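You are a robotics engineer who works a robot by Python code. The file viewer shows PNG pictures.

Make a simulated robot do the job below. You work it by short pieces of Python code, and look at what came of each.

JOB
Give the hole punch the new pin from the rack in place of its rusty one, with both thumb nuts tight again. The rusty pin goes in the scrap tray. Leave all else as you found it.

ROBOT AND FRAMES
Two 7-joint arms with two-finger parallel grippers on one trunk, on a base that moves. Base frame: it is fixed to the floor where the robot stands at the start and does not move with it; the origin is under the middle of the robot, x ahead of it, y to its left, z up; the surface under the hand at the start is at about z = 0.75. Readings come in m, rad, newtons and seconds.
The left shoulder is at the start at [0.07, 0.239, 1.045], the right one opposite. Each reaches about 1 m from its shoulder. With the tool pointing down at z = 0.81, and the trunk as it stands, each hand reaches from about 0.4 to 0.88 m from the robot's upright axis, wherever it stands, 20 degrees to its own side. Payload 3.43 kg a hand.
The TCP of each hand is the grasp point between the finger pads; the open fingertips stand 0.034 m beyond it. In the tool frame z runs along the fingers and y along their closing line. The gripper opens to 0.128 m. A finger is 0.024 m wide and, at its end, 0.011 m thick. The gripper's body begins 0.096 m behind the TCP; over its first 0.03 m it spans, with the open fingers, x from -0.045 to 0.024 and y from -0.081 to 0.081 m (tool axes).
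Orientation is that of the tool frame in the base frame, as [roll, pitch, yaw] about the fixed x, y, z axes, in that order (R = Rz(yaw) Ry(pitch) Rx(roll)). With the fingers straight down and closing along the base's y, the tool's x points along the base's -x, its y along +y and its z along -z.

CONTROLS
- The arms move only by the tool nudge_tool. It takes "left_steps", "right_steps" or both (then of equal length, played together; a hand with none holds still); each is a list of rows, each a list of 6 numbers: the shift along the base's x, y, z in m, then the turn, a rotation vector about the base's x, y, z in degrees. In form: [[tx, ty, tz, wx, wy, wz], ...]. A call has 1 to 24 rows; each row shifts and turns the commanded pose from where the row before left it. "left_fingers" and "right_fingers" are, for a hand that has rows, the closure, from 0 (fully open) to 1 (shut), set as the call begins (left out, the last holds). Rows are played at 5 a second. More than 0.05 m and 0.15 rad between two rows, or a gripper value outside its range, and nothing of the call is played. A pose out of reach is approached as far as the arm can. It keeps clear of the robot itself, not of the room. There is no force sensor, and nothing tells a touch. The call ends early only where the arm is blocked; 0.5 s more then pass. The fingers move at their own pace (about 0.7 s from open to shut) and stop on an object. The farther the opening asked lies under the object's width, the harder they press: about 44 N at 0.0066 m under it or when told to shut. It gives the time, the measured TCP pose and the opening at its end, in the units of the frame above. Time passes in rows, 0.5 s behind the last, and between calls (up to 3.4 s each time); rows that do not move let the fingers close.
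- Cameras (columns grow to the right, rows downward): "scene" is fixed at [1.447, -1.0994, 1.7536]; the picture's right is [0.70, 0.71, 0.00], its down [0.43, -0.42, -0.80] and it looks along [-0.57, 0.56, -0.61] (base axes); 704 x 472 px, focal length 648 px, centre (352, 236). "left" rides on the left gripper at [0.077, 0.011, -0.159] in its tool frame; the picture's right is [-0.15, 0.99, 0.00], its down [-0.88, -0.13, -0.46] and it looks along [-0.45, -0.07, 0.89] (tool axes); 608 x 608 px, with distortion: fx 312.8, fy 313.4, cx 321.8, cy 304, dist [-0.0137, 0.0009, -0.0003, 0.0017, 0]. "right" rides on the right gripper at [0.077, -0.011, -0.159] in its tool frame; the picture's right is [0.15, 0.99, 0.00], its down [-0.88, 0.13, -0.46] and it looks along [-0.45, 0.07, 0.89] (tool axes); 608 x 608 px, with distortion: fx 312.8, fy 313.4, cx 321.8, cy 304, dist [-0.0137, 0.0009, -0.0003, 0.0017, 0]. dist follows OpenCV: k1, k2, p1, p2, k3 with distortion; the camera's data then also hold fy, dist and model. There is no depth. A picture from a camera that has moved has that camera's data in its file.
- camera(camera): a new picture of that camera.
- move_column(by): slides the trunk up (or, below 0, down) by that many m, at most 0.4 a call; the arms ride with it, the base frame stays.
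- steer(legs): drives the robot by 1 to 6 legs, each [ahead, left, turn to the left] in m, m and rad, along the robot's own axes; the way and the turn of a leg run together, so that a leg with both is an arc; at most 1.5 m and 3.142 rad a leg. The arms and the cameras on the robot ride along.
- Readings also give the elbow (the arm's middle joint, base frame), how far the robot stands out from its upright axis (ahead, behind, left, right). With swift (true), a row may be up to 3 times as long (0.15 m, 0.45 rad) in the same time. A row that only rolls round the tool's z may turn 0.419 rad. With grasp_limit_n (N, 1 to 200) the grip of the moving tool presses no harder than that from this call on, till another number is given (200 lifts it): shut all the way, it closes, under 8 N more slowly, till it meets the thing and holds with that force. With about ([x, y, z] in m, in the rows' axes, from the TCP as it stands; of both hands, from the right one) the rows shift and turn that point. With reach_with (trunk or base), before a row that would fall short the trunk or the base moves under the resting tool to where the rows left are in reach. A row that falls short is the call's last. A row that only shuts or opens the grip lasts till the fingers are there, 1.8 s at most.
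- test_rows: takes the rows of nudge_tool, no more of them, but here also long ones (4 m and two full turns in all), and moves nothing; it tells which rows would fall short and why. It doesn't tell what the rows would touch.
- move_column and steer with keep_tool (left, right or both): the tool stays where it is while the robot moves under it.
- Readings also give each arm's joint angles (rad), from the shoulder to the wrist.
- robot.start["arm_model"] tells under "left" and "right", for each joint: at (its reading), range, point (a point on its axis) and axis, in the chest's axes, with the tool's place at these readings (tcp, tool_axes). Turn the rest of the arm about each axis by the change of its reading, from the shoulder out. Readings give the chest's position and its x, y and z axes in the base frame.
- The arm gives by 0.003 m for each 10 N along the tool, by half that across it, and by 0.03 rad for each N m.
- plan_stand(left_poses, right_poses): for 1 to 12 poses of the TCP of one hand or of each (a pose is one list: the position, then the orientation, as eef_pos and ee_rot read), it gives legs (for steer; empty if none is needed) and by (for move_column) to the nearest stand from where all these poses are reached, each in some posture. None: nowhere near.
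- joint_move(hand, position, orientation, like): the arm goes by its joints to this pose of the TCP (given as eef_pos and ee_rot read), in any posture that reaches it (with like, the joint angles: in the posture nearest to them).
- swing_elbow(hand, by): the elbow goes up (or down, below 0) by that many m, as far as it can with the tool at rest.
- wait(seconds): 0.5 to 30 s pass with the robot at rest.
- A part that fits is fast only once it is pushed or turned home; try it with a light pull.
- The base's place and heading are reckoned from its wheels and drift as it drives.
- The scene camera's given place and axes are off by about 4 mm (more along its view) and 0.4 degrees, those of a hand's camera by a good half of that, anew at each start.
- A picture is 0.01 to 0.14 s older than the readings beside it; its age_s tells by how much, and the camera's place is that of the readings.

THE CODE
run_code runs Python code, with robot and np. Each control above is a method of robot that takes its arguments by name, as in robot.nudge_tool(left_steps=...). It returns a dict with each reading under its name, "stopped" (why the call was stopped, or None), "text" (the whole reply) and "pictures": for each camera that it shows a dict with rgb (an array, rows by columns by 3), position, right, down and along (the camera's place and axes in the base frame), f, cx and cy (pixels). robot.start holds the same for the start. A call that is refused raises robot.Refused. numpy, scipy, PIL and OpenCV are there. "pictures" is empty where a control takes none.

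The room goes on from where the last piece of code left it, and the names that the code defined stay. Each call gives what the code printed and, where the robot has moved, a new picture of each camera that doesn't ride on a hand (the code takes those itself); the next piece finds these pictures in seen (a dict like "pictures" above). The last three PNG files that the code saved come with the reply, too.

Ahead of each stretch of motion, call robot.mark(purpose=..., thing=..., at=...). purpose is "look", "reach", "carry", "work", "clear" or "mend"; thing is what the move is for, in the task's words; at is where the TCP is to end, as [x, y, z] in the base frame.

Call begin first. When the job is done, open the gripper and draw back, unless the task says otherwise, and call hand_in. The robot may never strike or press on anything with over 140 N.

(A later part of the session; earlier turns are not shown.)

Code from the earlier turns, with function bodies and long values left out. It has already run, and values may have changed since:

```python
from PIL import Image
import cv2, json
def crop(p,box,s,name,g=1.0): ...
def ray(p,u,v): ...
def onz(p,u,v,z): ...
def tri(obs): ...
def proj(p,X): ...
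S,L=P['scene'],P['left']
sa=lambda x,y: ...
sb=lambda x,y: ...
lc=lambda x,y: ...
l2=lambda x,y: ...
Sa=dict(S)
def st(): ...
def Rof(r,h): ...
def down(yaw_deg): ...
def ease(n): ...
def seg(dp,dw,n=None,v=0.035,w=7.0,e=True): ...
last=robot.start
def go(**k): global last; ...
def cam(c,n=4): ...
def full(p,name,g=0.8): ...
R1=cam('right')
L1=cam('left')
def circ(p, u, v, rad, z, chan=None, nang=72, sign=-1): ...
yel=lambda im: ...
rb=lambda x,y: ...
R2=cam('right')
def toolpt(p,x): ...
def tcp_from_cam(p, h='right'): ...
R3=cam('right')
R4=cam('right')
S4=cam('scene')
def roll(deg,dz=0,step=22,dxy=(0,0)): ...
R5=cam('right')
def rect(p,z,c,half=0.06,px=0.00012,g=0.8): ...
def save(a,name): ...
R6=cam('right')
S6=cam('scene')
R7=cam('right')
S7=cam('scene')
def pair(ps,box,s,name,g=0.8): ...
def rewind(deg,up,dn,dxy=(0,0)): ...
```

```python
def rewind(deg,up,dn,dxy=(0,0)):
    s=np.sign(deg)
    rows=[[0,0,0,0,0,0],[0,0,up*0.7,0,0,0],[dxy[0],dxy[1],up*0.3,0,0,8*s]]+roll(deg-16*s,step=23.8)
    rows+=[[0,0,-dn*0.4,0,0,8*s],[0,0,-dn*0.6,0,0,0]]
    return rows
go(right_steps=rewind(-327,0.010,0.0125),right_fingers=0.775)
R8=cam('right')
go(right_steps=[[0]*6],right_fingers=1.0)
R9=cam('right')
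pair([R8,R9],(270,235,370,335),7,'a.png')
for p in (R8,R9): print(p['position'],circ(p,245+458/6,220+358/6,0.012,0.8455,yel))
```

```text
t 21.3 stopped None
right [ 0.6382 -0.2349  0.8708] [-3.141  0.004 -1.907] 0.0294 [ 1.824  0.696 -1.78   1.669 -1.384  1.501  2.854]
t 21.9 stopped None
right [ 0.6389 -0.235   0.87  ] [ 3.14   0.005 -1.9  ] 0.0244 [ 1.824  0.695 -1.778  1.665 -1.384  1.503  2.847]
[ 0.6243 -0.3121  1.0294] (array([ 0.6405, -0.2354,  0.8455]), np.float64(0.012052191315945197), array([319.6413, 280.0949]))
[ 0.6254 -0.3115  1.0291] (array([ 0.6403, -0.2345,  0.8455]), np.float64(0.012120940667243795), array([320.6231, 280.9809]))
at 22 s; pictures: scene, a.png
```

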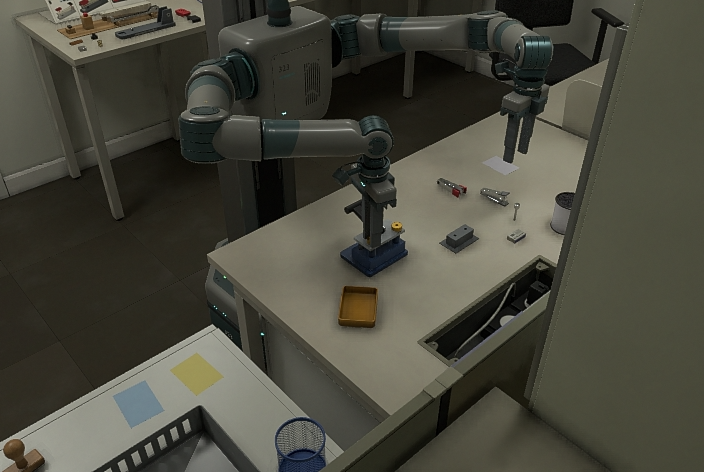

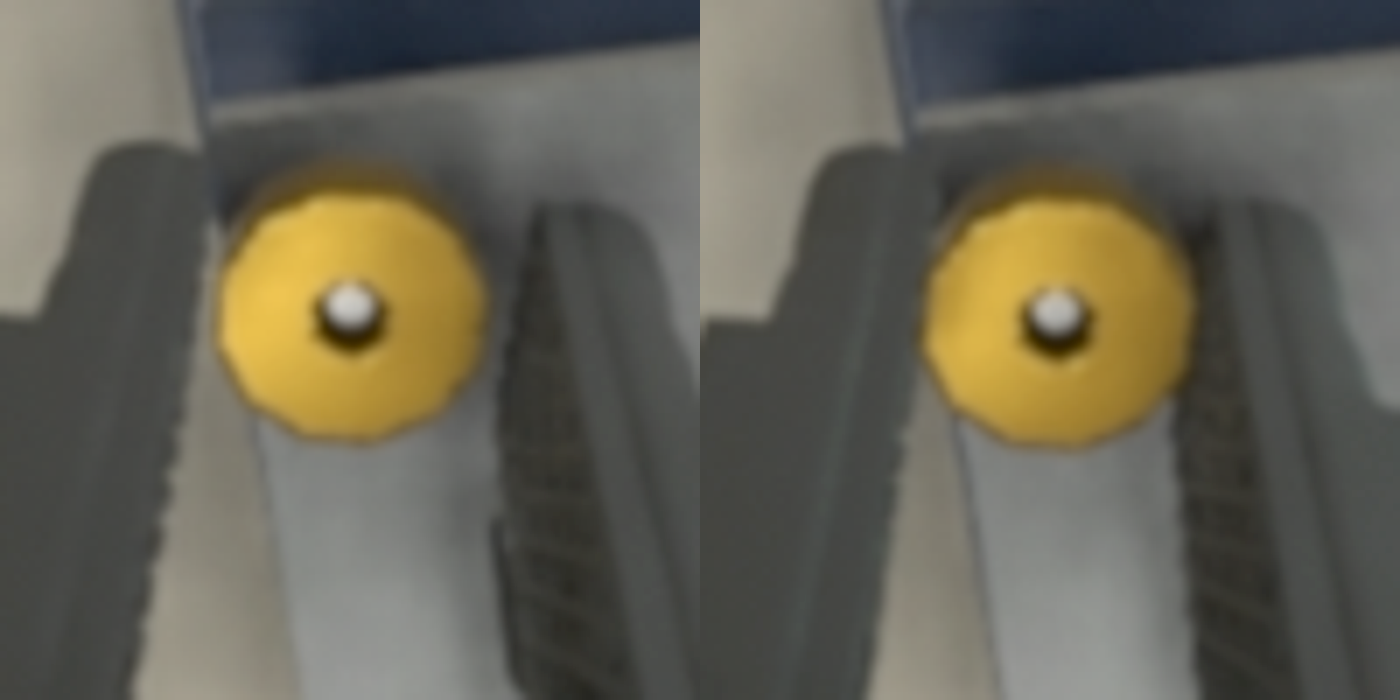

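```python
go(right_steps=[[0]*6]+roll(327,dz=0.0015,step=23.5)+[[0,0,0.002,0,0,0],[0]*6])
R10=cam('right');S10=cam('scene')
pair([R7,R10],(270,235,370,335),7,'a.png')
pair([S7,S10],(335,215,415,280),9,'b.png')
for p in (R10,): print(p['position'],circ(p,245+458/6,220+358/6,0.012,0.8455,yel))
```

```text
t 25.6 stopped None
right [ 0.6392 -0.2359  0.8716] [ 3.14  -0.001 -2.476] 0.0234 [ 1.66   0.703 -1.541  1.669 -1.501  1.649 -2.84 ]
[ 0.5867 -0.2897  1.0313] (array([ 0.6413, -0.2335,  0.8455]), np.float64(0.012146795331829557), array([320.5758, 280.4593]))
at 26 s; pictures: scene, a.png, b.png
```

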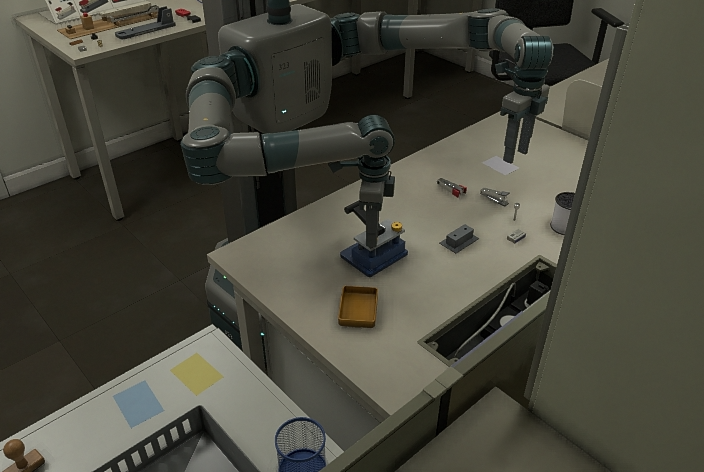

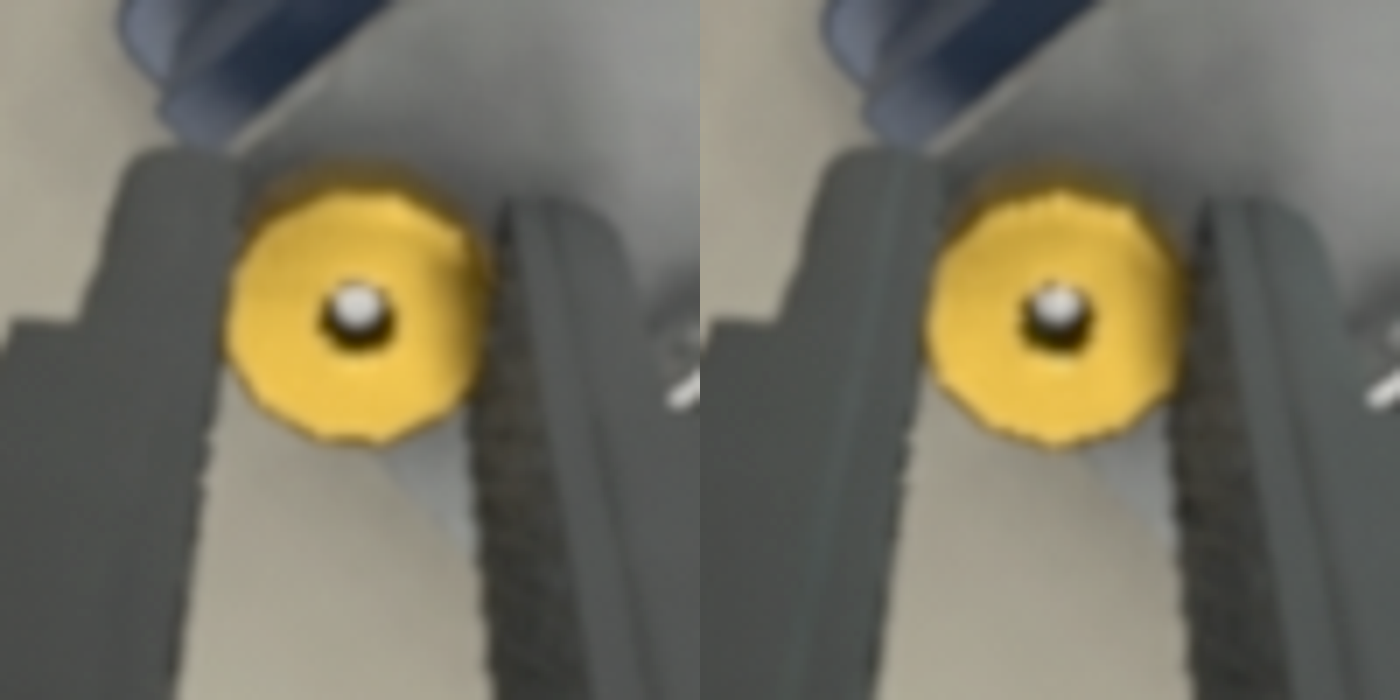

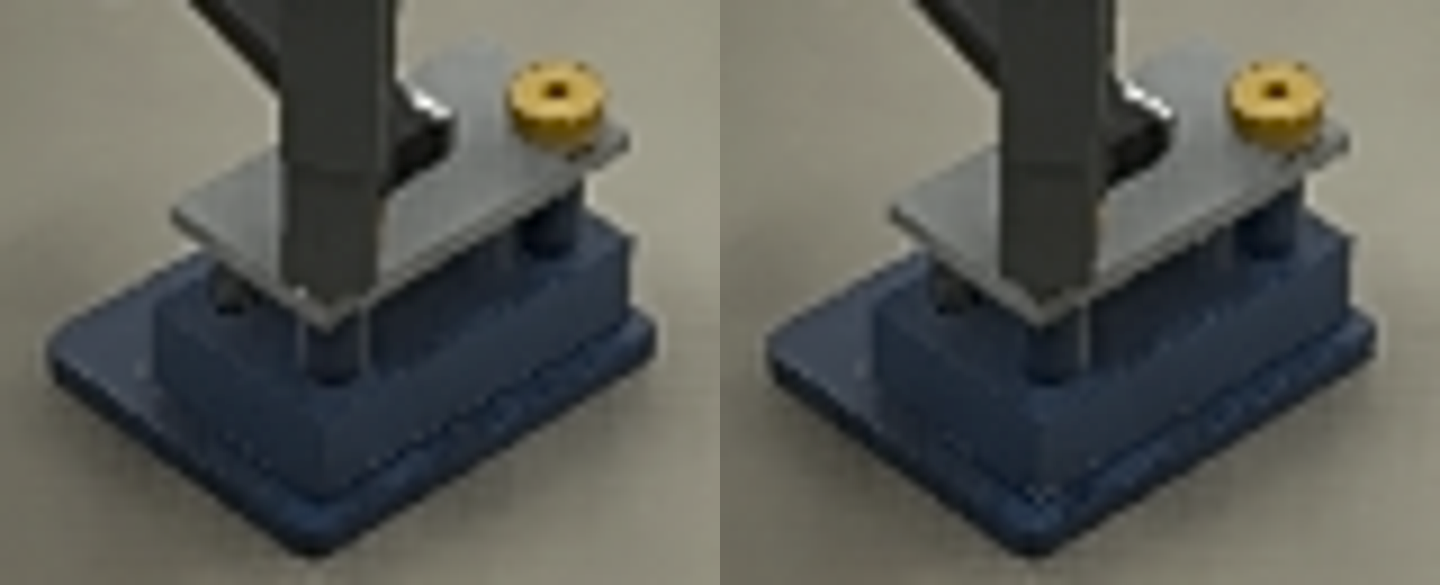

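```python
def shift(a,b,box):
    A=a['rgb'][box[1]:box[3],box[0]:box[2]].astype(np.float32).mean(2);B=b['rgb'][box[1]:box[3],box[0]:box[2]].astype(np.float32).mean(2)
    W=np.eye(2,3,dtype=np.float32)
    cc,W=cv2.findTransformECC(A,B,W,cv2.MOTION_TRANSLATION,(3,100,1e-6),None,1)
    return W[:,2].round(2),round(cc,3)
for nm,p in [('S6',S6),('S7',S7),('S10',S10)]:
    print(nm,[shift(S4,p,b) for b in [(388,219,407,236),(337,247,352,264),(362,264,385,280),(398,243,412,260),(440,222,482,256)]])
for p in (R4,R6,R7,R9,R10):
    c=p['rgb'][272:290,312:330].astype(float).min(2); w=np.clip(c-110,0,None); yy,xx=np.mgrid[272:290,312:330]
    print((w*xx).sum()/w.sum(),(w*yy).sum()/w.sum(),w.sum(), circ(p,321,280,0.012,0.8455,yel)[2])
```

```text
S6 [(array([-0.03,  0.03], dtype=float32), 0.992), (array([-0.01,  0.06], dtype=float32), 0.992), (array([ 0.06, -0.05], dtype=float32), 0.992), (array([0.01, 0.02], dtype=float32), 0.999), (array([0.  , 0.01], dtype=float32), 1.0)]
S7 [(array([-0.01,  0.02], dtype=float32), 0.995), (array([-0.03,  0.06], dtype=float32), 0.993), (array([ 0.06, -0.05], dtype=float32), 0.993), (array([-0.  ,  0.02], dtype=float32), 0.999), (array([0.  , 0.01], dtype=float32), 1.0)]
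S10 [(array([-0.06,  0.01], dtype=float32), 0.988), (array([-0.09,  0.02], dtype=float32), 0.989), (array([-0.02, -0.05], dtype=float32), 0.986), (array([-0.05, -0.03], dtype=float32), 0.998), (array([-0.,  0.], dtype=float32), 1.0)]
320.56467661691545 278.24626865671644 804.0 [320.9766 280.1701]
320.54523522316043 277.92038600723765 829.0 [320.807  280.2091]
320.5998315080034 277.93850042123 1187.0 [320.8075 280.2056]
320.24766355140184 278.8520249221184 642.0 [320.6262 280.9842]
320.76885043263286 277.88133498145856 809.0 [320.5788 280.45  ]
at 26 s; pictures: none, as the robot has not moved
```

```python
def stud(p):
    c=p['rgb'][270:290,312:330].astype(float).min(2); w=np.clip(c-0.7*c.max(),0,None); yy,xx=np.mgrid[270:290,312:330]
    n=circ(p,321,280,0.012,p['tcp'][2]-0.023,yel)
    return np.array([(w*xx).sum()/w.sum(),(w*yy).sum()/w.sum()])-n[2],n[2],c.max()
go(right_steps=rewind(-327,0.009,0.0115),right_fingers=0.775)
go(right_steps=[[0]*6],right_fingers=1.0)
R11=cam('right')
go(right_steps=[[0]*6]+roll(327,dz=0.0012,step=23.5)+[[0,0,0.0023,0,0,0],[0]*6])
R12=cam('right');S12=cam('scene')
pair([R10,R12],(270,235,370,335),7,'a.png')
pair([S10,S12],(335,215,415,280),9,'b.png')
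for p in (R4,R7,R9,R10,R11,R12): print(p['position'],stud(p))
```

```text
t 30.1 stopped None
right [ 0.6377 -0.2349  0.8705] [ 3.139  0.002 -1.903] 0.0296 [ 1.782  0.698 -1.738  1.67  -1.415  1.522  2.857]
t 30.7 stopped None
right [ 0.6382 -0.2353  0.8705] [ 3.139  0.002 -1.903] 0.0244 [ 1.798  0.696 -1.761  1.669 -1.405  1.506  2.854]
t 34.4 stopped None
right [ 0.6388 -0.2348  0.8715] [ 3.14   0.001 -2.476] 0.0246 [ 1.646  0.707 -1.534  1.672 -1.508  1.646 -2.838]
[ 0.6279 -0.3102  1.028 ] (array([-0.4526, -1.8781]), array([321.0072, 280.1401]), np.float64(166.0))
[ 0.5868 -0.2912  1.0281] (array([-0.1659, -2.2861]), array([320.7674, 280.2278]), np.float64(187.0))
[ 0.6254 -0.3115  1.0291] (array([-0.3628, -2.137 ]), array([320.6176, 280.9824]), np.float64(162.0))
[ 0.5867 -0.2897  1.0313] (array([ 0.1984, -2.5517]), array([320.5604, 280.4614]), np.float64(188.0))
[ 0.6249 -0.3114  1.0292] (array([-0.176, -2.281]), array([320.7051, 280.8946]), np.float64(137.0))
[ 0.5861 -0.2909  1.0309] (array([ 0.0397, -2.6275]), array([320.6557, 280.8794]), np.float64(154.0))
at 34 s; pictures: scene, a.png, b.png
```

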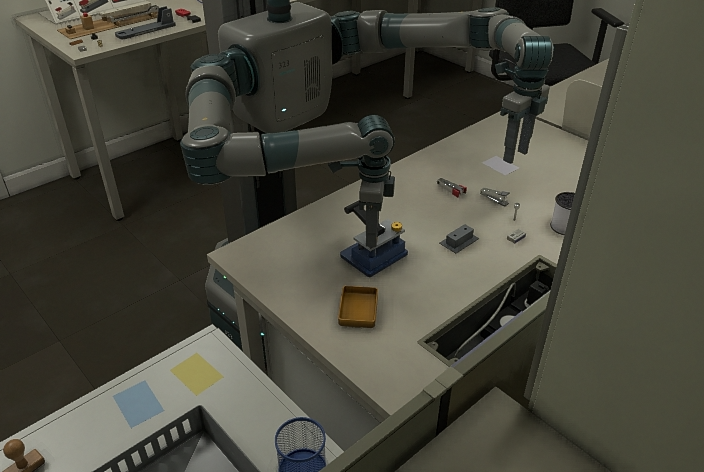

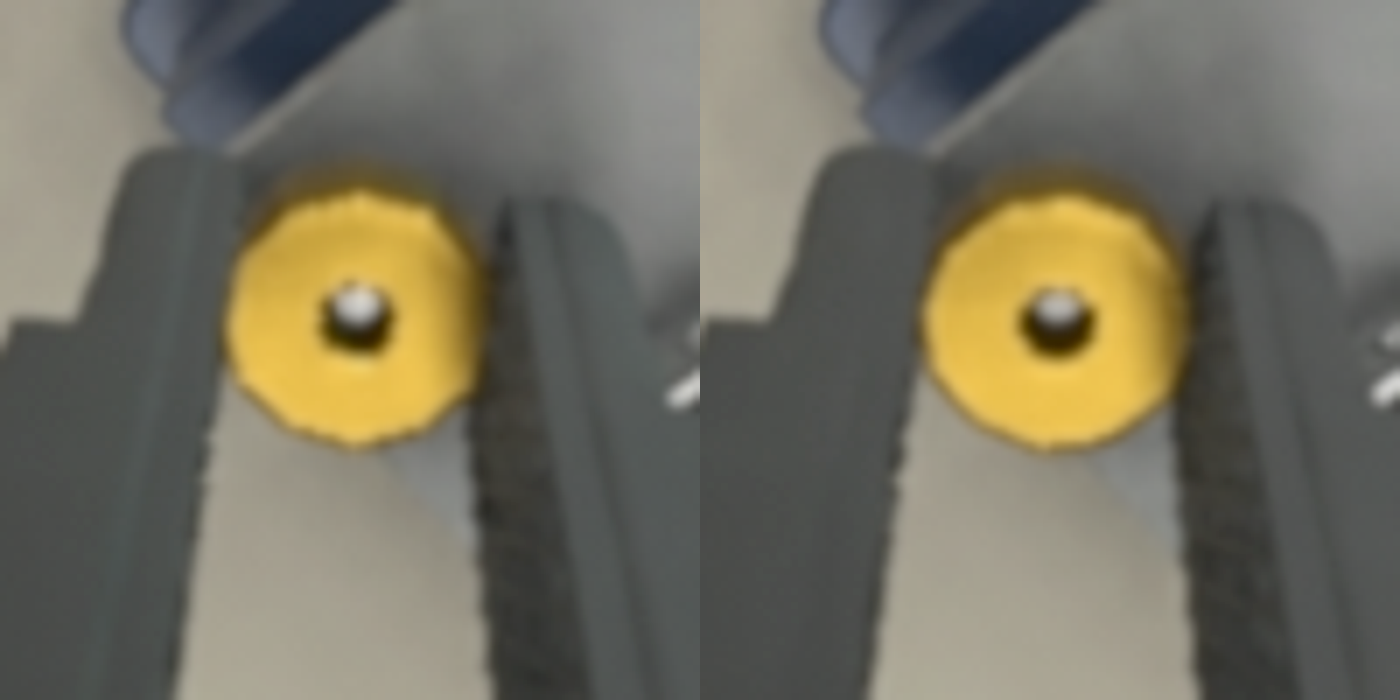

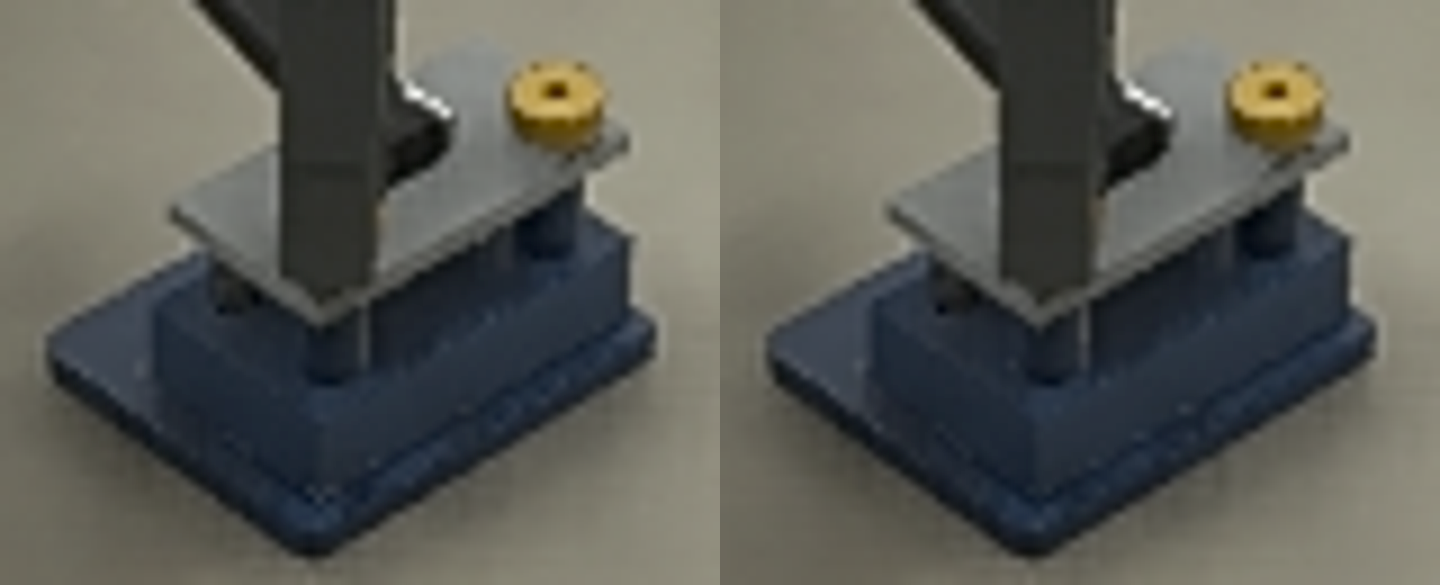

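```python
go(right_steps=rewind(-327,0.008,0.0108),right_fingers=0.775)
go(right_steps=[[0]*6],right_fingers=1.0)
R13=cam('right')
go(right_steps=[[0]*6]+roll(327,dz=0.0012,step=23.5)+[[0,0,0.003,0,0,0],[0]*6])
R14=cam('right');S14=cam('scene')
pair([R12,R14],(270,235,370,335),7,'a.png')
pair([S12,S14],(335,215,415,280),9,'b.png')
for p in (R13,R14): print(p['position'],stud(p))
print('cmd z',0.874+0.008-0.0108+0.0042)
```

```text
t 38.9 stopped None
right [ 0.6378 -0.2348  0.8706] [-3.141  0.002 -1.896] 0.029 [ 1.759  0.703 -1.714  1.674 -1.433  1.531  2.854]
t 39.5 stopped None
right [ 0.638  -0.235   0.8706] [ 3.14   0.002 -1.896] 0.0252 [ 1.759  0.702 -1.714  1.67  -1.431  1.531  2.85 ]
t 43.2 stopped None
right [ 0.638  -0.2344  0.8706] [ 3.14  -0.005 -2.471] 0.0252 [ 1.649  0.703 -1.541  1.669 -1.506  1.646 -2.841]
[ 0.6252 -0.3115  1.0292] (array([-0.4124, -2.6858]), array([320.7675, 281.3803]), np.float64(121.0))
[ 0.586  -0.2907  1.0305] (array([-0.2433, -3.065 ]), array([320.5258, 281.2787]), np.float64(130.0))
cmd z 0.8754
at 43 s; pictures: scene, a.png, b.png
```

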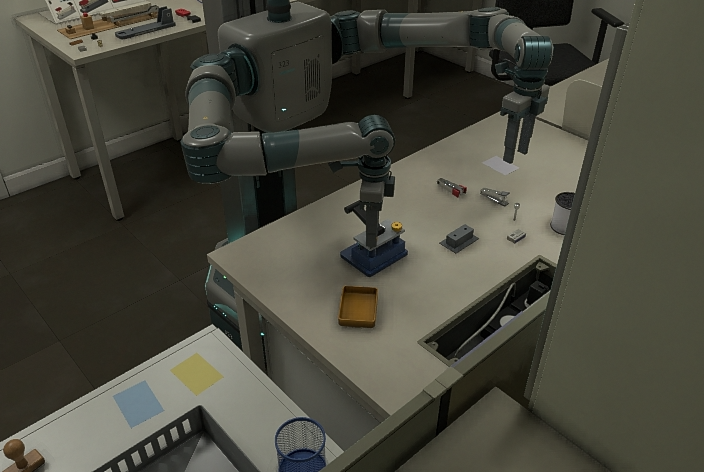

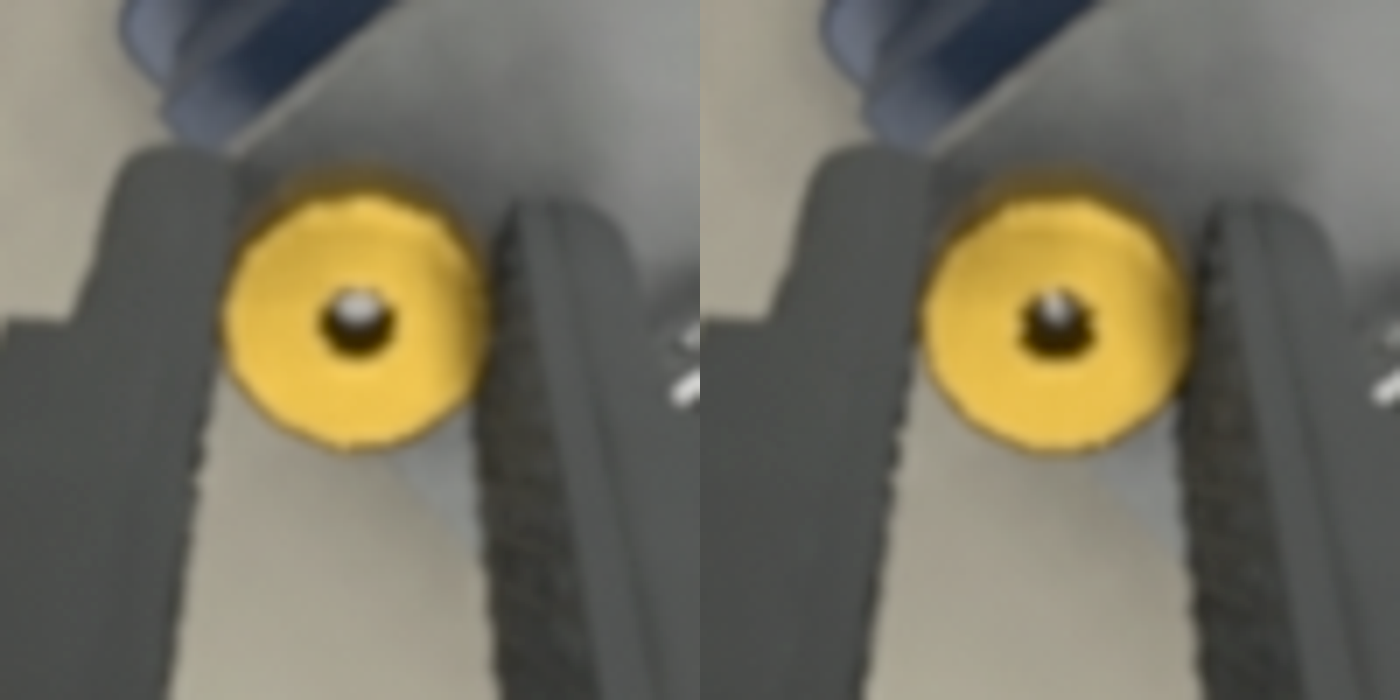

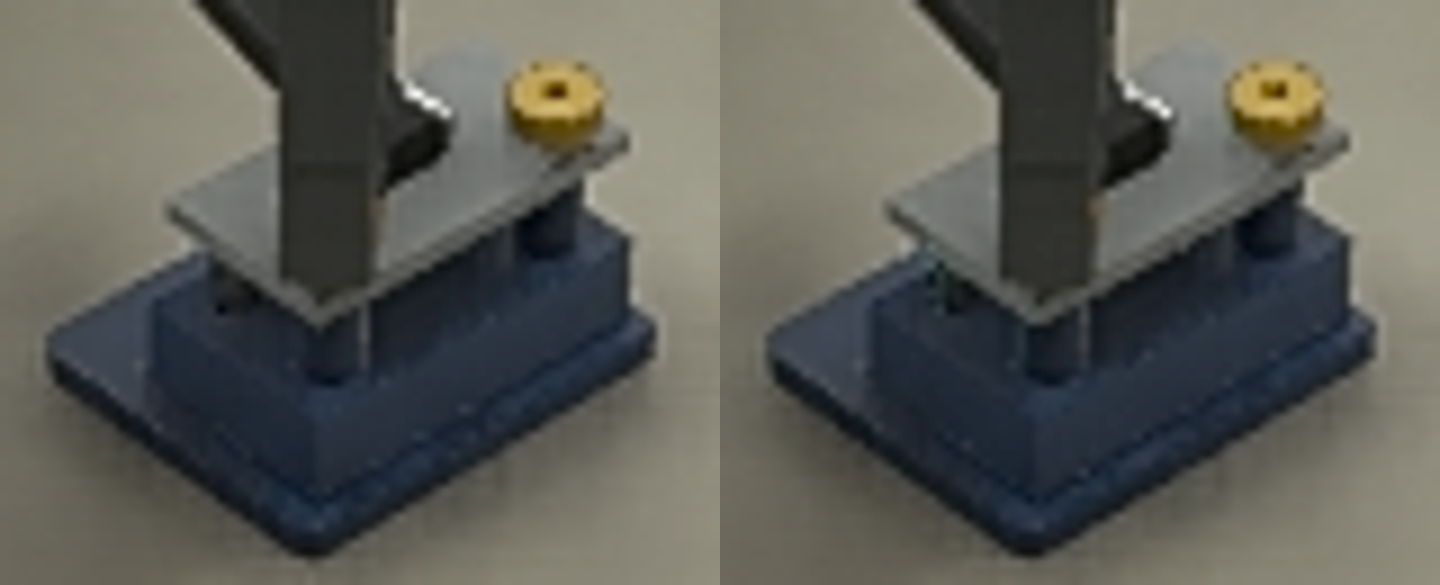

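```python
from scipy.ndimage import map_coordinates,gaussian_filter1d
def edge(p,z,a,b,nrm,w=0.004,sign=1,n=20):
    g=p['rgb'].astype(np.float32)[...,0];out=[]
    a=np.array(a);b=np.array(b);nrm=np.array(nrm)
    for t in np.linspace(0,1,n):
        s=np.linspace(-w,w,81);X=np.c_[(a+(b-a)*t)+s[:,None]*nrm,np.full(81,z)]
        uv=proj(p,X);pr=gaussian_filter1d(map_coordinates(g,[uv[:,1],uv[:,0]],order=1),3)
        out.append(s[(sign*np.gradient(pr)).argmax()])
    return np.mean(out)
for nm,p in [('R3',R3),('R4',R4),('R9',R9),('R11',R11),('R13',R13)]:
    ey=edge(p,0.8305,(0.60,-0.2505),(0.62,-0.2515),(0,1))
    ex=edge(p,0.8305,(0.595,-0.245),(0.596,-0.225),(1,0))
    c=circ(p,321,280,0.012,0.8455,yel)
    c0=c[0]-[ex,ey,0]
    print(nm,round(ex,4),round(ey,4),c0,round(c[1],5))
pair([R4,R9,R11,R13],(290,250,352,312),6,'a.png')
pair([R7,R10,R12,R14],(290,250,352,312),6,'b.png')
```

```text
R3 -0.0003 0.0007 [ 0.6404 -0.2356  0.8455] 0.01203
R4 -0.0004 0.0008 [ 0.6405 -0.2354  0.8455] 0.01205
R9 -0.0011 0.0011 [ 0.6414 -0.2357  0.8455] 0.01211
R11 -0.0017 0.0004 [ 0.6414 -0.2352  0.8455] 0.01217
R13 -0.0021 0.0008 [ 0.6415 -0.2348  0.8455] 0.01222
at 43 s; pictures: a.png, b.png
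```

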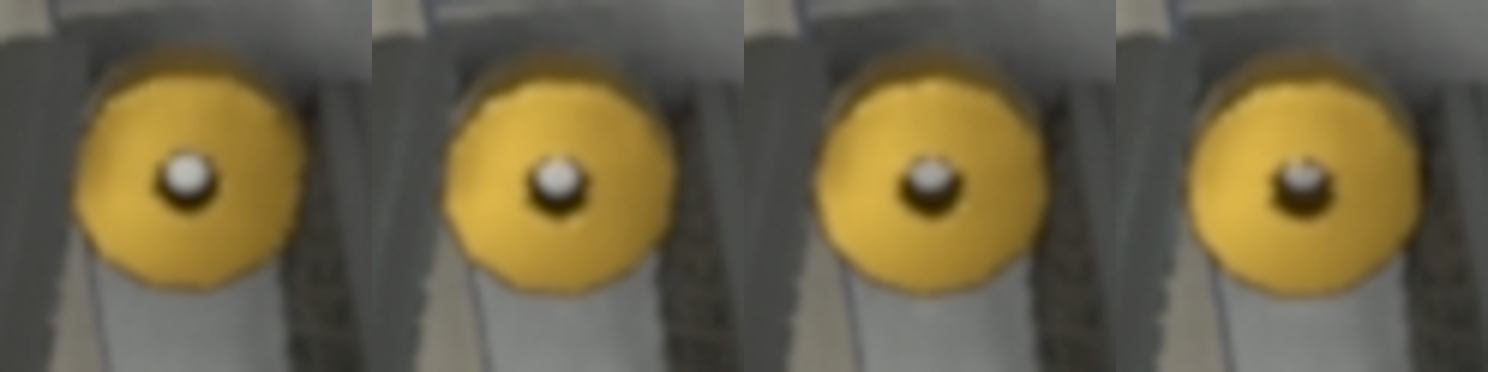

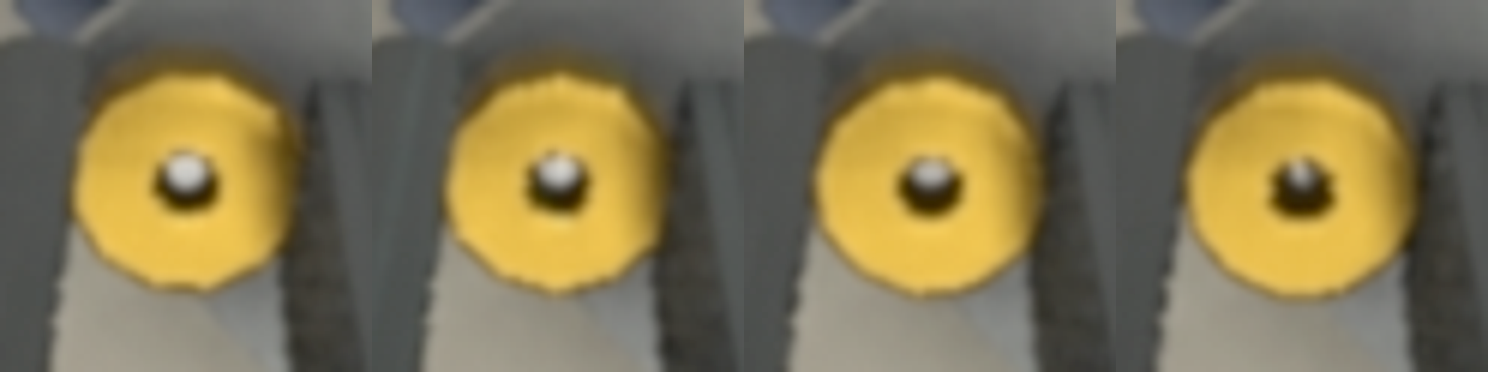

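```python
S14=cam('scene',12)
pair([Sa,S14],(338,196,412,280),10,'a.png',0.6)
print([shift(Sa,S14,b) for b in [(388,219,407,236),(337,247,352,264),(362,264,385,280),(398,243,412,260),(342,202,356,217),(350,234,362,243)]])
full(R14,'b.png')
```

```text
Traceback (most recent call last):
  File "code21", line 4, in <module>
    print([shift(Sa,S14,b) for b in [(388,219,407,236),(337,247,352,264),(362,264,385,280),(398,243,412,260),(342,202,356,217),(350,234,362,243)]])
           ~~~~~^^^^^^^^^^
  File "code17", line 5, in shift
    cc,W=cv2.findTransformECC(A,B,W,cv2.MOTION_TRANSLATION,(3,100,1e-6),None,1)
         ~~~~~~~~~~~~~~~~~~~~^^^^^^^^^^^^^^^^^^^^^^^^^^^^^^^^^^^^^^^^^^^^^^^^^^
cv2.error: OpenCV(4.12.0) /io/opencv/modules/video/src/ecc.cpp:589: error: (-7:Iterations do not converge) The algorithm stopped before its convergence. The correlation is going to be minimized. Images may be uncorrelated or non-overlapped in function 'findTransformECC'
at 43 s; pictures: a.png
```

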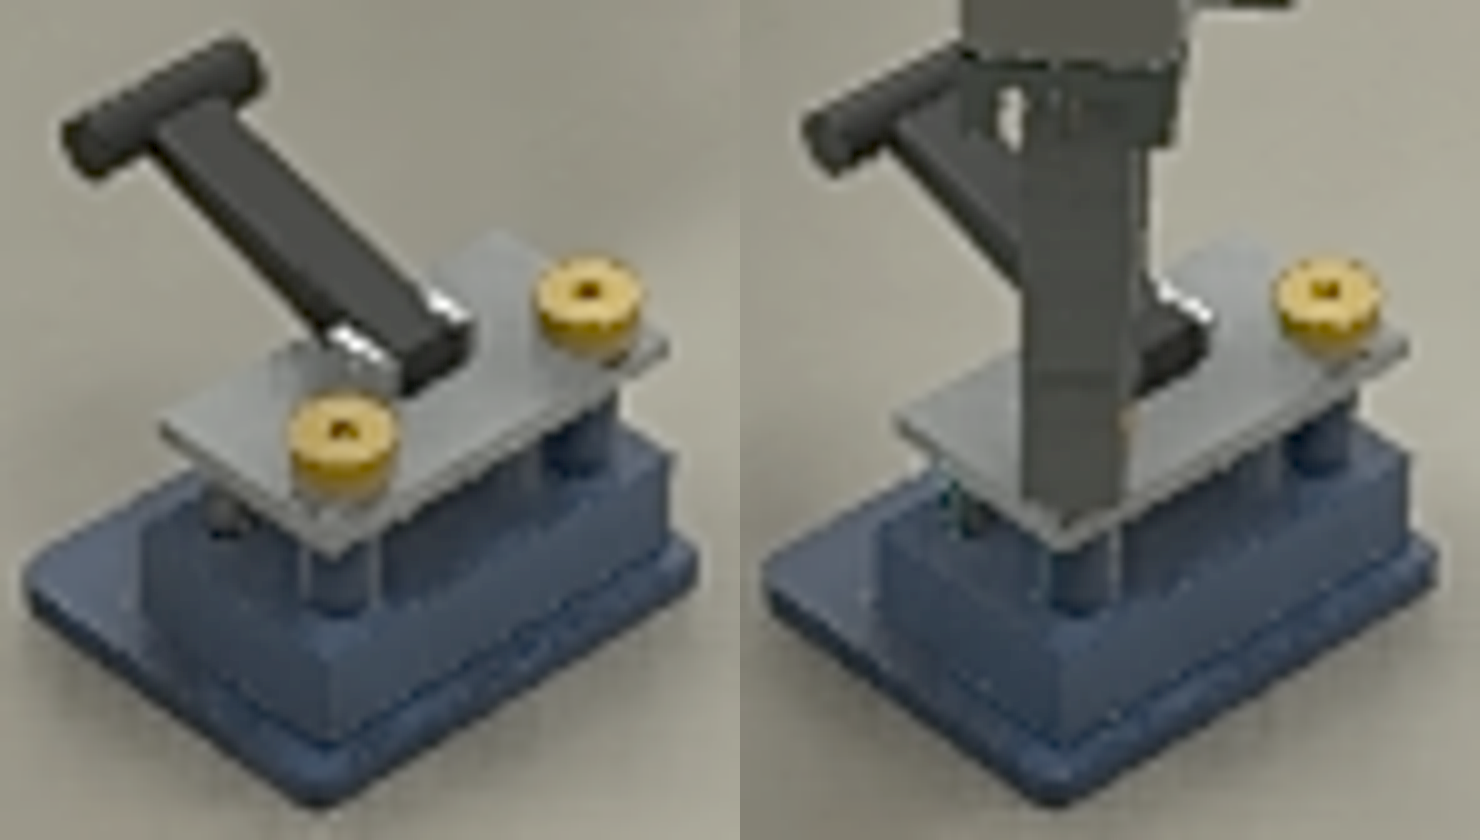

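```python
zc=0.8754; nstroke=4; H={}
def loosen_stroke(zg,pull=0.003):
    global zc,nstroke
    up=max(0.882-zc,0.002)
    go(right_steps=rewind(-327,up,zc+up-zg),right_fingers=0.77)
    go(right_steps=[[0]*6],right_fingers=1.0)
    pa=cam('right')
    go(right_steps=[[0]*6]+roll(327,dz=0.001,step=23.5)+[[0,0,pull,0,0,0],[0]*6])
    zc=zg+0.001+pull; nstroke+=1
    pb=cam('right'); H[nstroke]=(pa,pb)
    zm=(pb['tcp'][2]+pb['position'][2]-0.159)/2
    print('stroke',nstroke,'cmd',round(zc,4),'meas',round(zm,4),stud(pa),stud(pb))
    return zc-zm
for i in range(2):
    d=loosen_stroke(0.8685+0.0009*nstroke)
    if d<0.0018: break
S15=cam('scene')
pair([q for k in sorted(H) for q in H[k]],(290,250,352,312),6,'a.png')
pair([S14,S15],(338,196,412,280),10,'b.png',0.6)
```

```text
t 47.7 stopped None
right [ 0.6376 -0.2353  0.8732] [ 3.141  0.    -1.895] 0.0299 [ 1.798  0.698 -1.759  1.67  -1.405  1.51   2.848]
t 48.3 stopped None
right [ 0.6375 -0.2354  0.8729] [ 3.139  0.    -1.895] 0.0244 [ 1.796  0.696 -1.759  1.669 -1.405  1.51   2.847]
t 52.1 stopped None
right [ 0.6386 -0.2343  0.8774] [-3.139 -0.004 -2.474] 0.0244 [ 1.682  0.7   -1.564  1.667 -1.484  1.644 -2.841]
stroke 5 cmd 0.8761 meas 0.8774 (array([-0.0443, -2.7424]), array([320.6345, 280.7028]), np.float64(94.0)) (array([1.0352, 0.6923]), array([320.4904, 280.8165]), np.float64(68.0))
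at 52 s; pictures: scene, a.png, b.png
```

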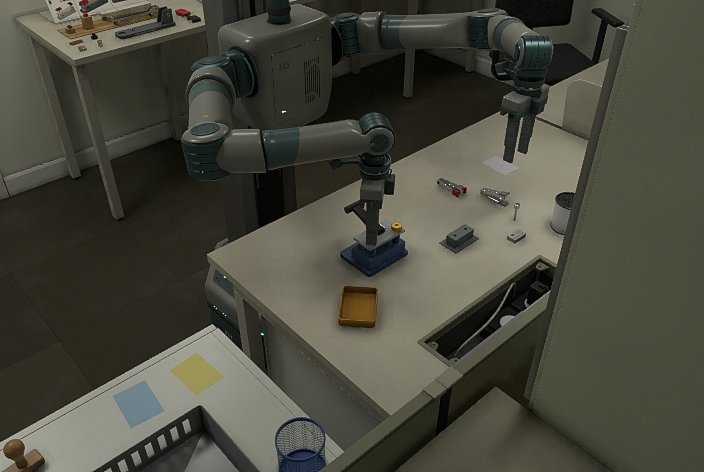

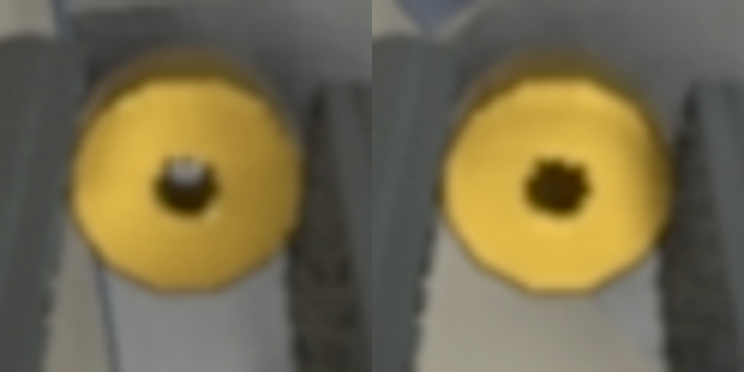

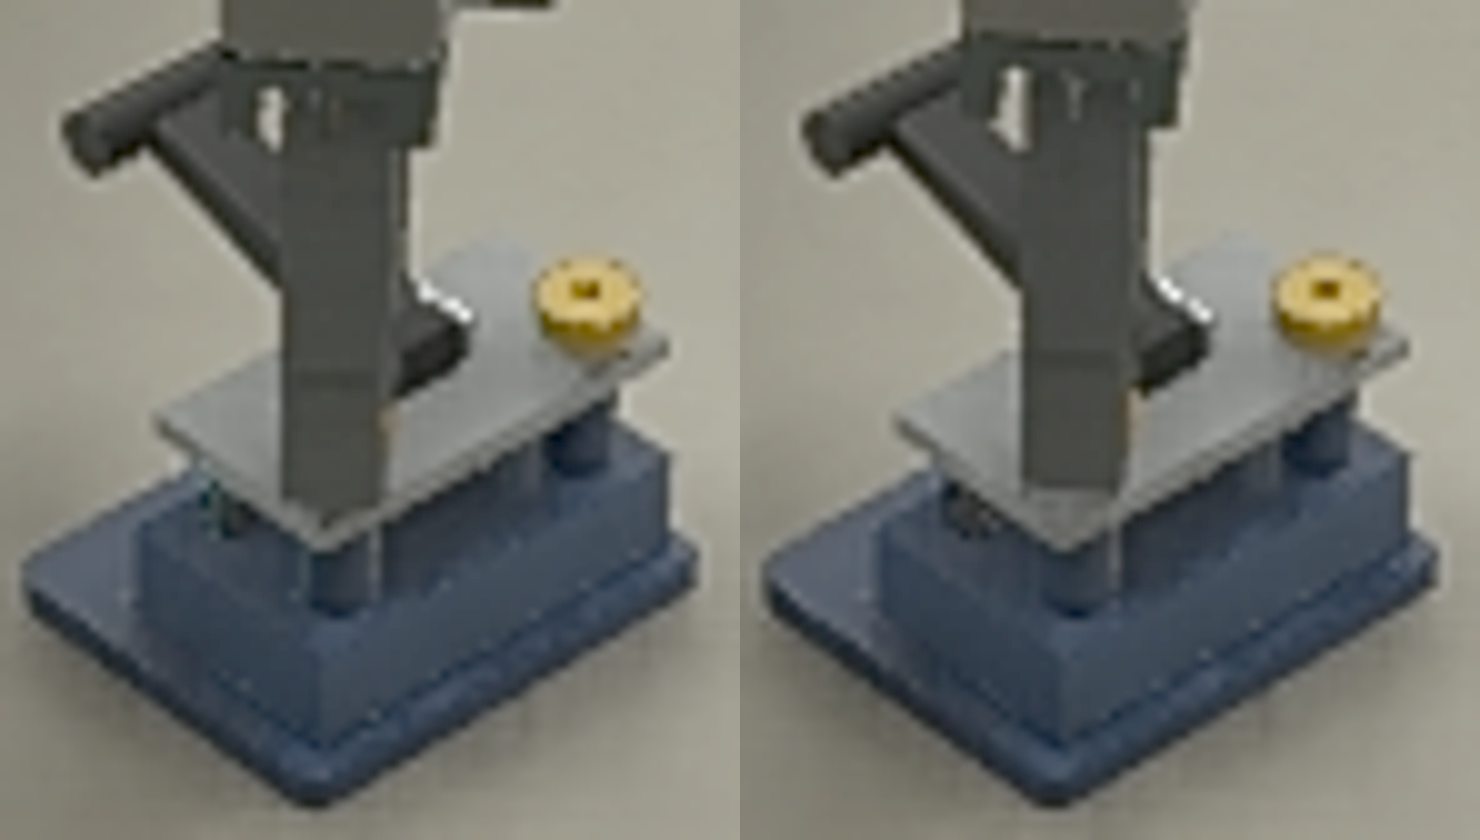

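```python
ss=lambda x,y:(S,320+x/5-0.4,140+y/5-0.4)
print(tri([ss(927,175),(L1,1040/2.2,162/2.2)]),tri([ss(997,138),(L1,1187/2.2,156/2.2)]))
print('cable rim',tri([(S,418.5,342.5),(R1,1207/2.2,463/2.2),(R2,128/2.2,367/2.2)]),tri([(R1,1207/2.2,463/2.2),(R2,128/2.2,367/2.2)]))
print('tray',[tri([(R1,a/2.2,b/2.2),(R2,c/2.2,d/2.2)]) for a,b,c,d in [(897,503,510,415),(1053,598,270,215),(970,697,368,22)]])
from scipy.interpolate import PchipInterpolator
def path(pts,n,yaw=0,yr=(0,1),rot=None):
    pts=np.array(pts,float)
    d=np.r_[0,np.cumsum(np.linalg.norm(np.diff(pts,axis=0),axis=1)**0.6)];d/=d[-1]
    f=PchipInterpolator(d,pts,axis=0)
    t=np.linspace(0,1,n+1);s=0.6*t+0.4*(3*t**2-2*t**3)
    dp=np.diff(f(s),axis=0)
    w=np.diff(np.clip((t-yr[0])/(yr[1]-yr[0]),0,1))
    rv=np.array([0,0,yaw],float) if rot is None else np.array(rot,float)
    rows=[list(map(float,np.r_[dp[i],rv*w[i]])) for i in range(n)]
    assert np.linalg.norm(dp,axis=1).max()<0.05 and np.linalg.norm(rv)*w.max()<8.59,(np.linalg.norm(dp,axis=1).max(),np.linalg.norm(rv)*w.max())
    return rows
```

```text
(array([0.6133, 0.3427, 0.7565]), [0.0001, 0.0001]) (array([0.6198, 0.4052, 0.7579]), [0.0005, 0.0005])
cable rim (array([ 0.8668, -0.3341,  0.7495]), [0.001, 0.0012, 0.0009]) (array([ 0.8643, -0.3336,  0.7527]), [0.0007, 0.0007])
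tray [(array([ 0.7066, -0.2893,  0.7705]), [0.0005, 0.0005]), (array([ 0.7704, -0.3684,  0.7743]), [0.0, 0.0]), (array([ 0.716 , -0.4112,  0.776 ]), [0.0002, 0.0002])]
at 52 s; pictures: none, as the robot has not moved
```

```python
PK1=np.array([0.715,-0.222,0.7895])
robot.mark(purpose='carry',thing='right thumb nut',at=list(PK1))
c=np.array([0.6385,-0.2348,0.8765])
rows=[[0,0,0.006,0,0,0],[0,0,0.010,0,0,0]]+path([c+[0,0,0.016],[0.655,-0.232,0.902],[0.705,-0.223,0.875],[0.715,-0.222,0.82],PK1+[0,0,0.003]],15,yaw=-120)+[[0,0,-0.003,0,0,0],[0]*6]
go(right_steps=rows)
R16=cam('right');S16=cam('scene')
full(R16,'a.png');crop(S16,(335,195,435,295),10,'b.png',0.7);print(R16['position'],stud(R16))
```

```text
t 56.1 stopped None
right [ 0.7152 -0.221   0.7894] [-3.138  0.002  1.716] 0.0001 [ 1.581  0.553 -1.642  1.349 -1.55   1.508 -0.92 ]
[ 0.6932 -0.1462  0.9492] (array([ 7.6897, -0.4139]), array([312.9534, 279.852 ]), np.float64(55.0))
at 56 s; pictures: scene, a.png, b.png
```

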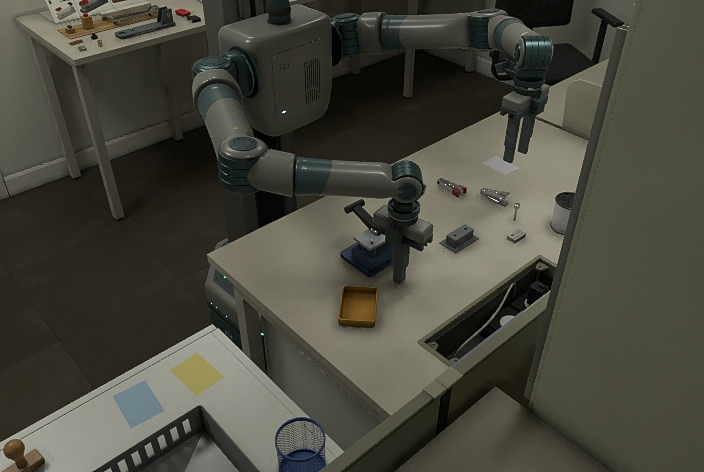

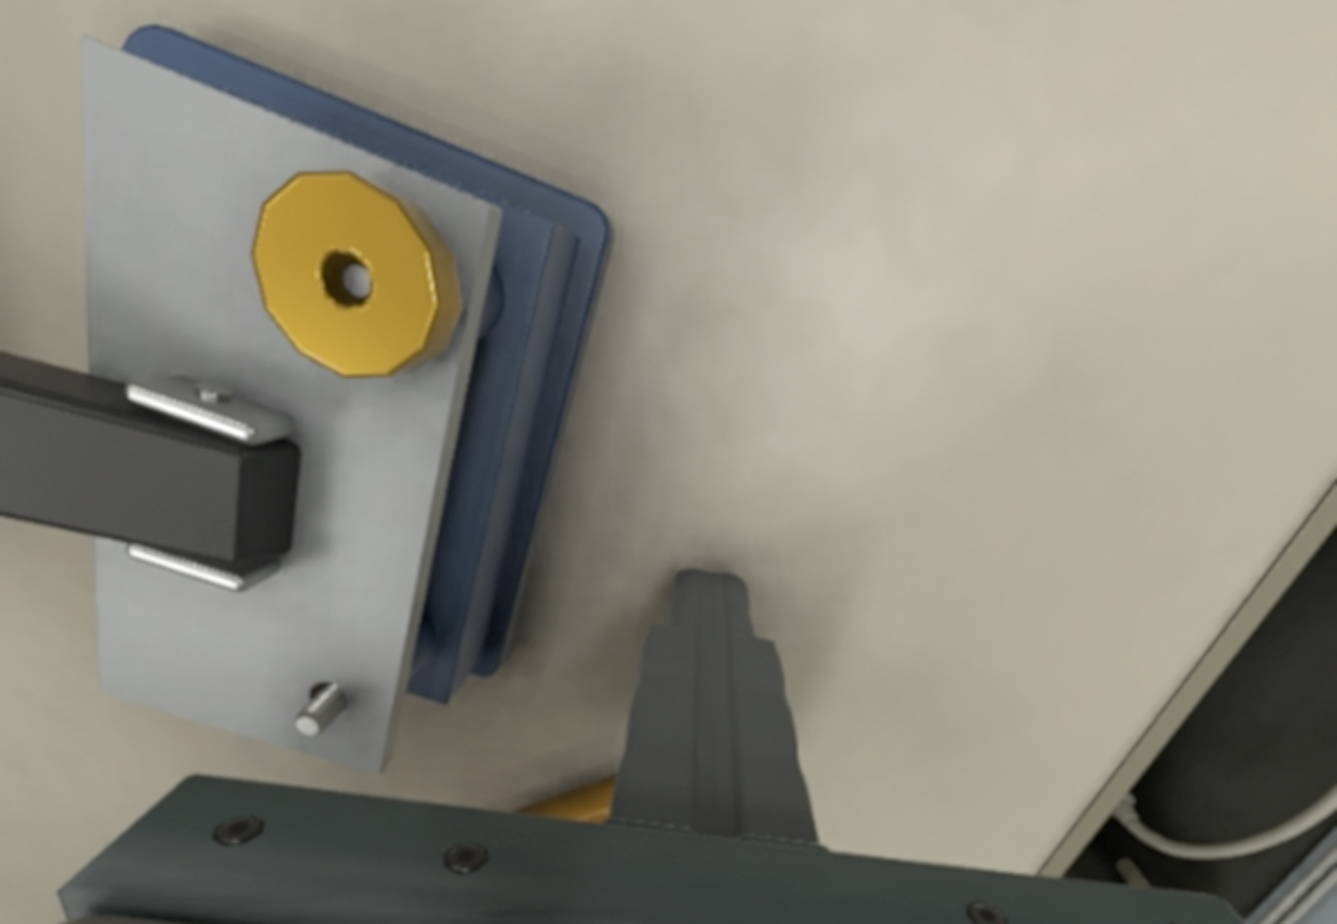

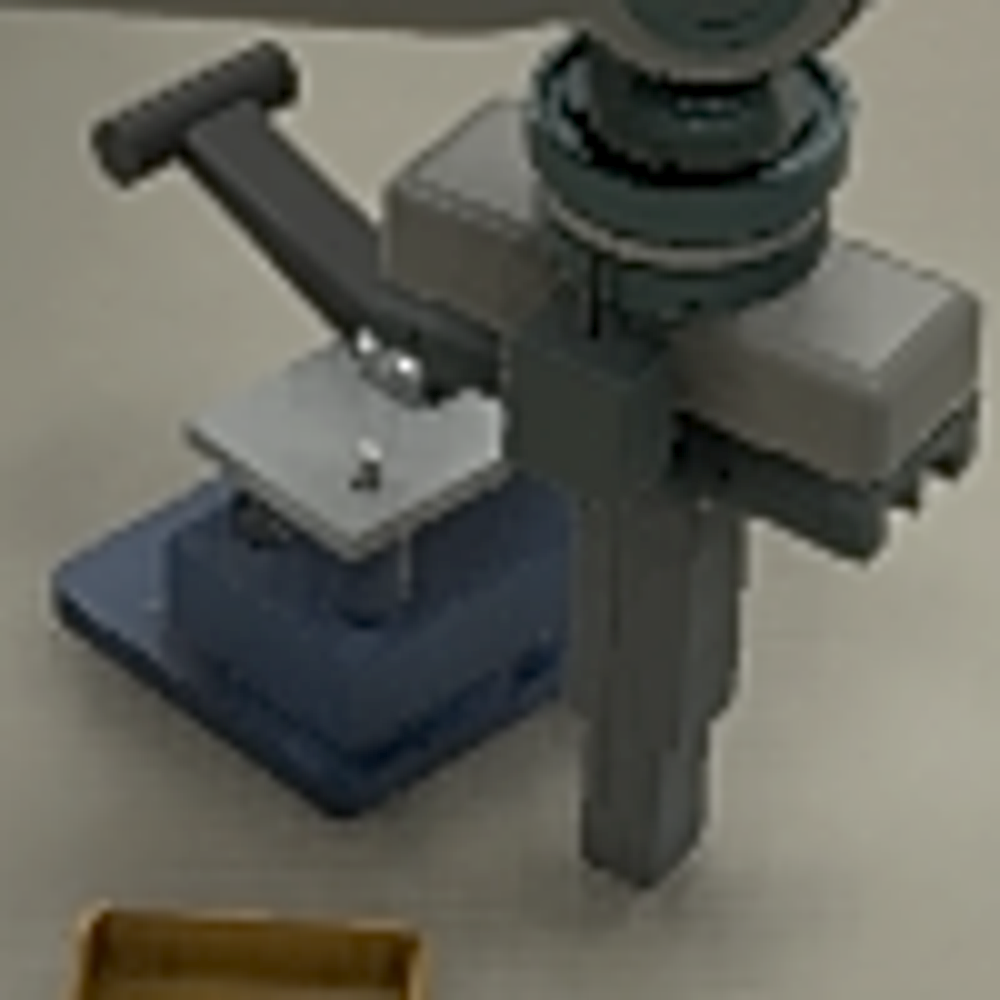

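```python
S16=cam('scene',10);L16=cam('left')
crop(S16,(0,0,704,472),2,'a.png',0.7)
crop(L16,(0,0,608,608),2,'b.png',0.8)
d=np.abs(S16['rgb'].astype(float)/S16['rgb'].mean()-Sa['rgb'].astype(float)/Sa['rgb'].mean()).max(2)
save(cv2.resize(np.clip(d*400,0,255).astype(np.uint8),None,fx=2,fy=2),'c.png')
```

```text
at 56 s; pictures: a.png, b.png, c.png
```

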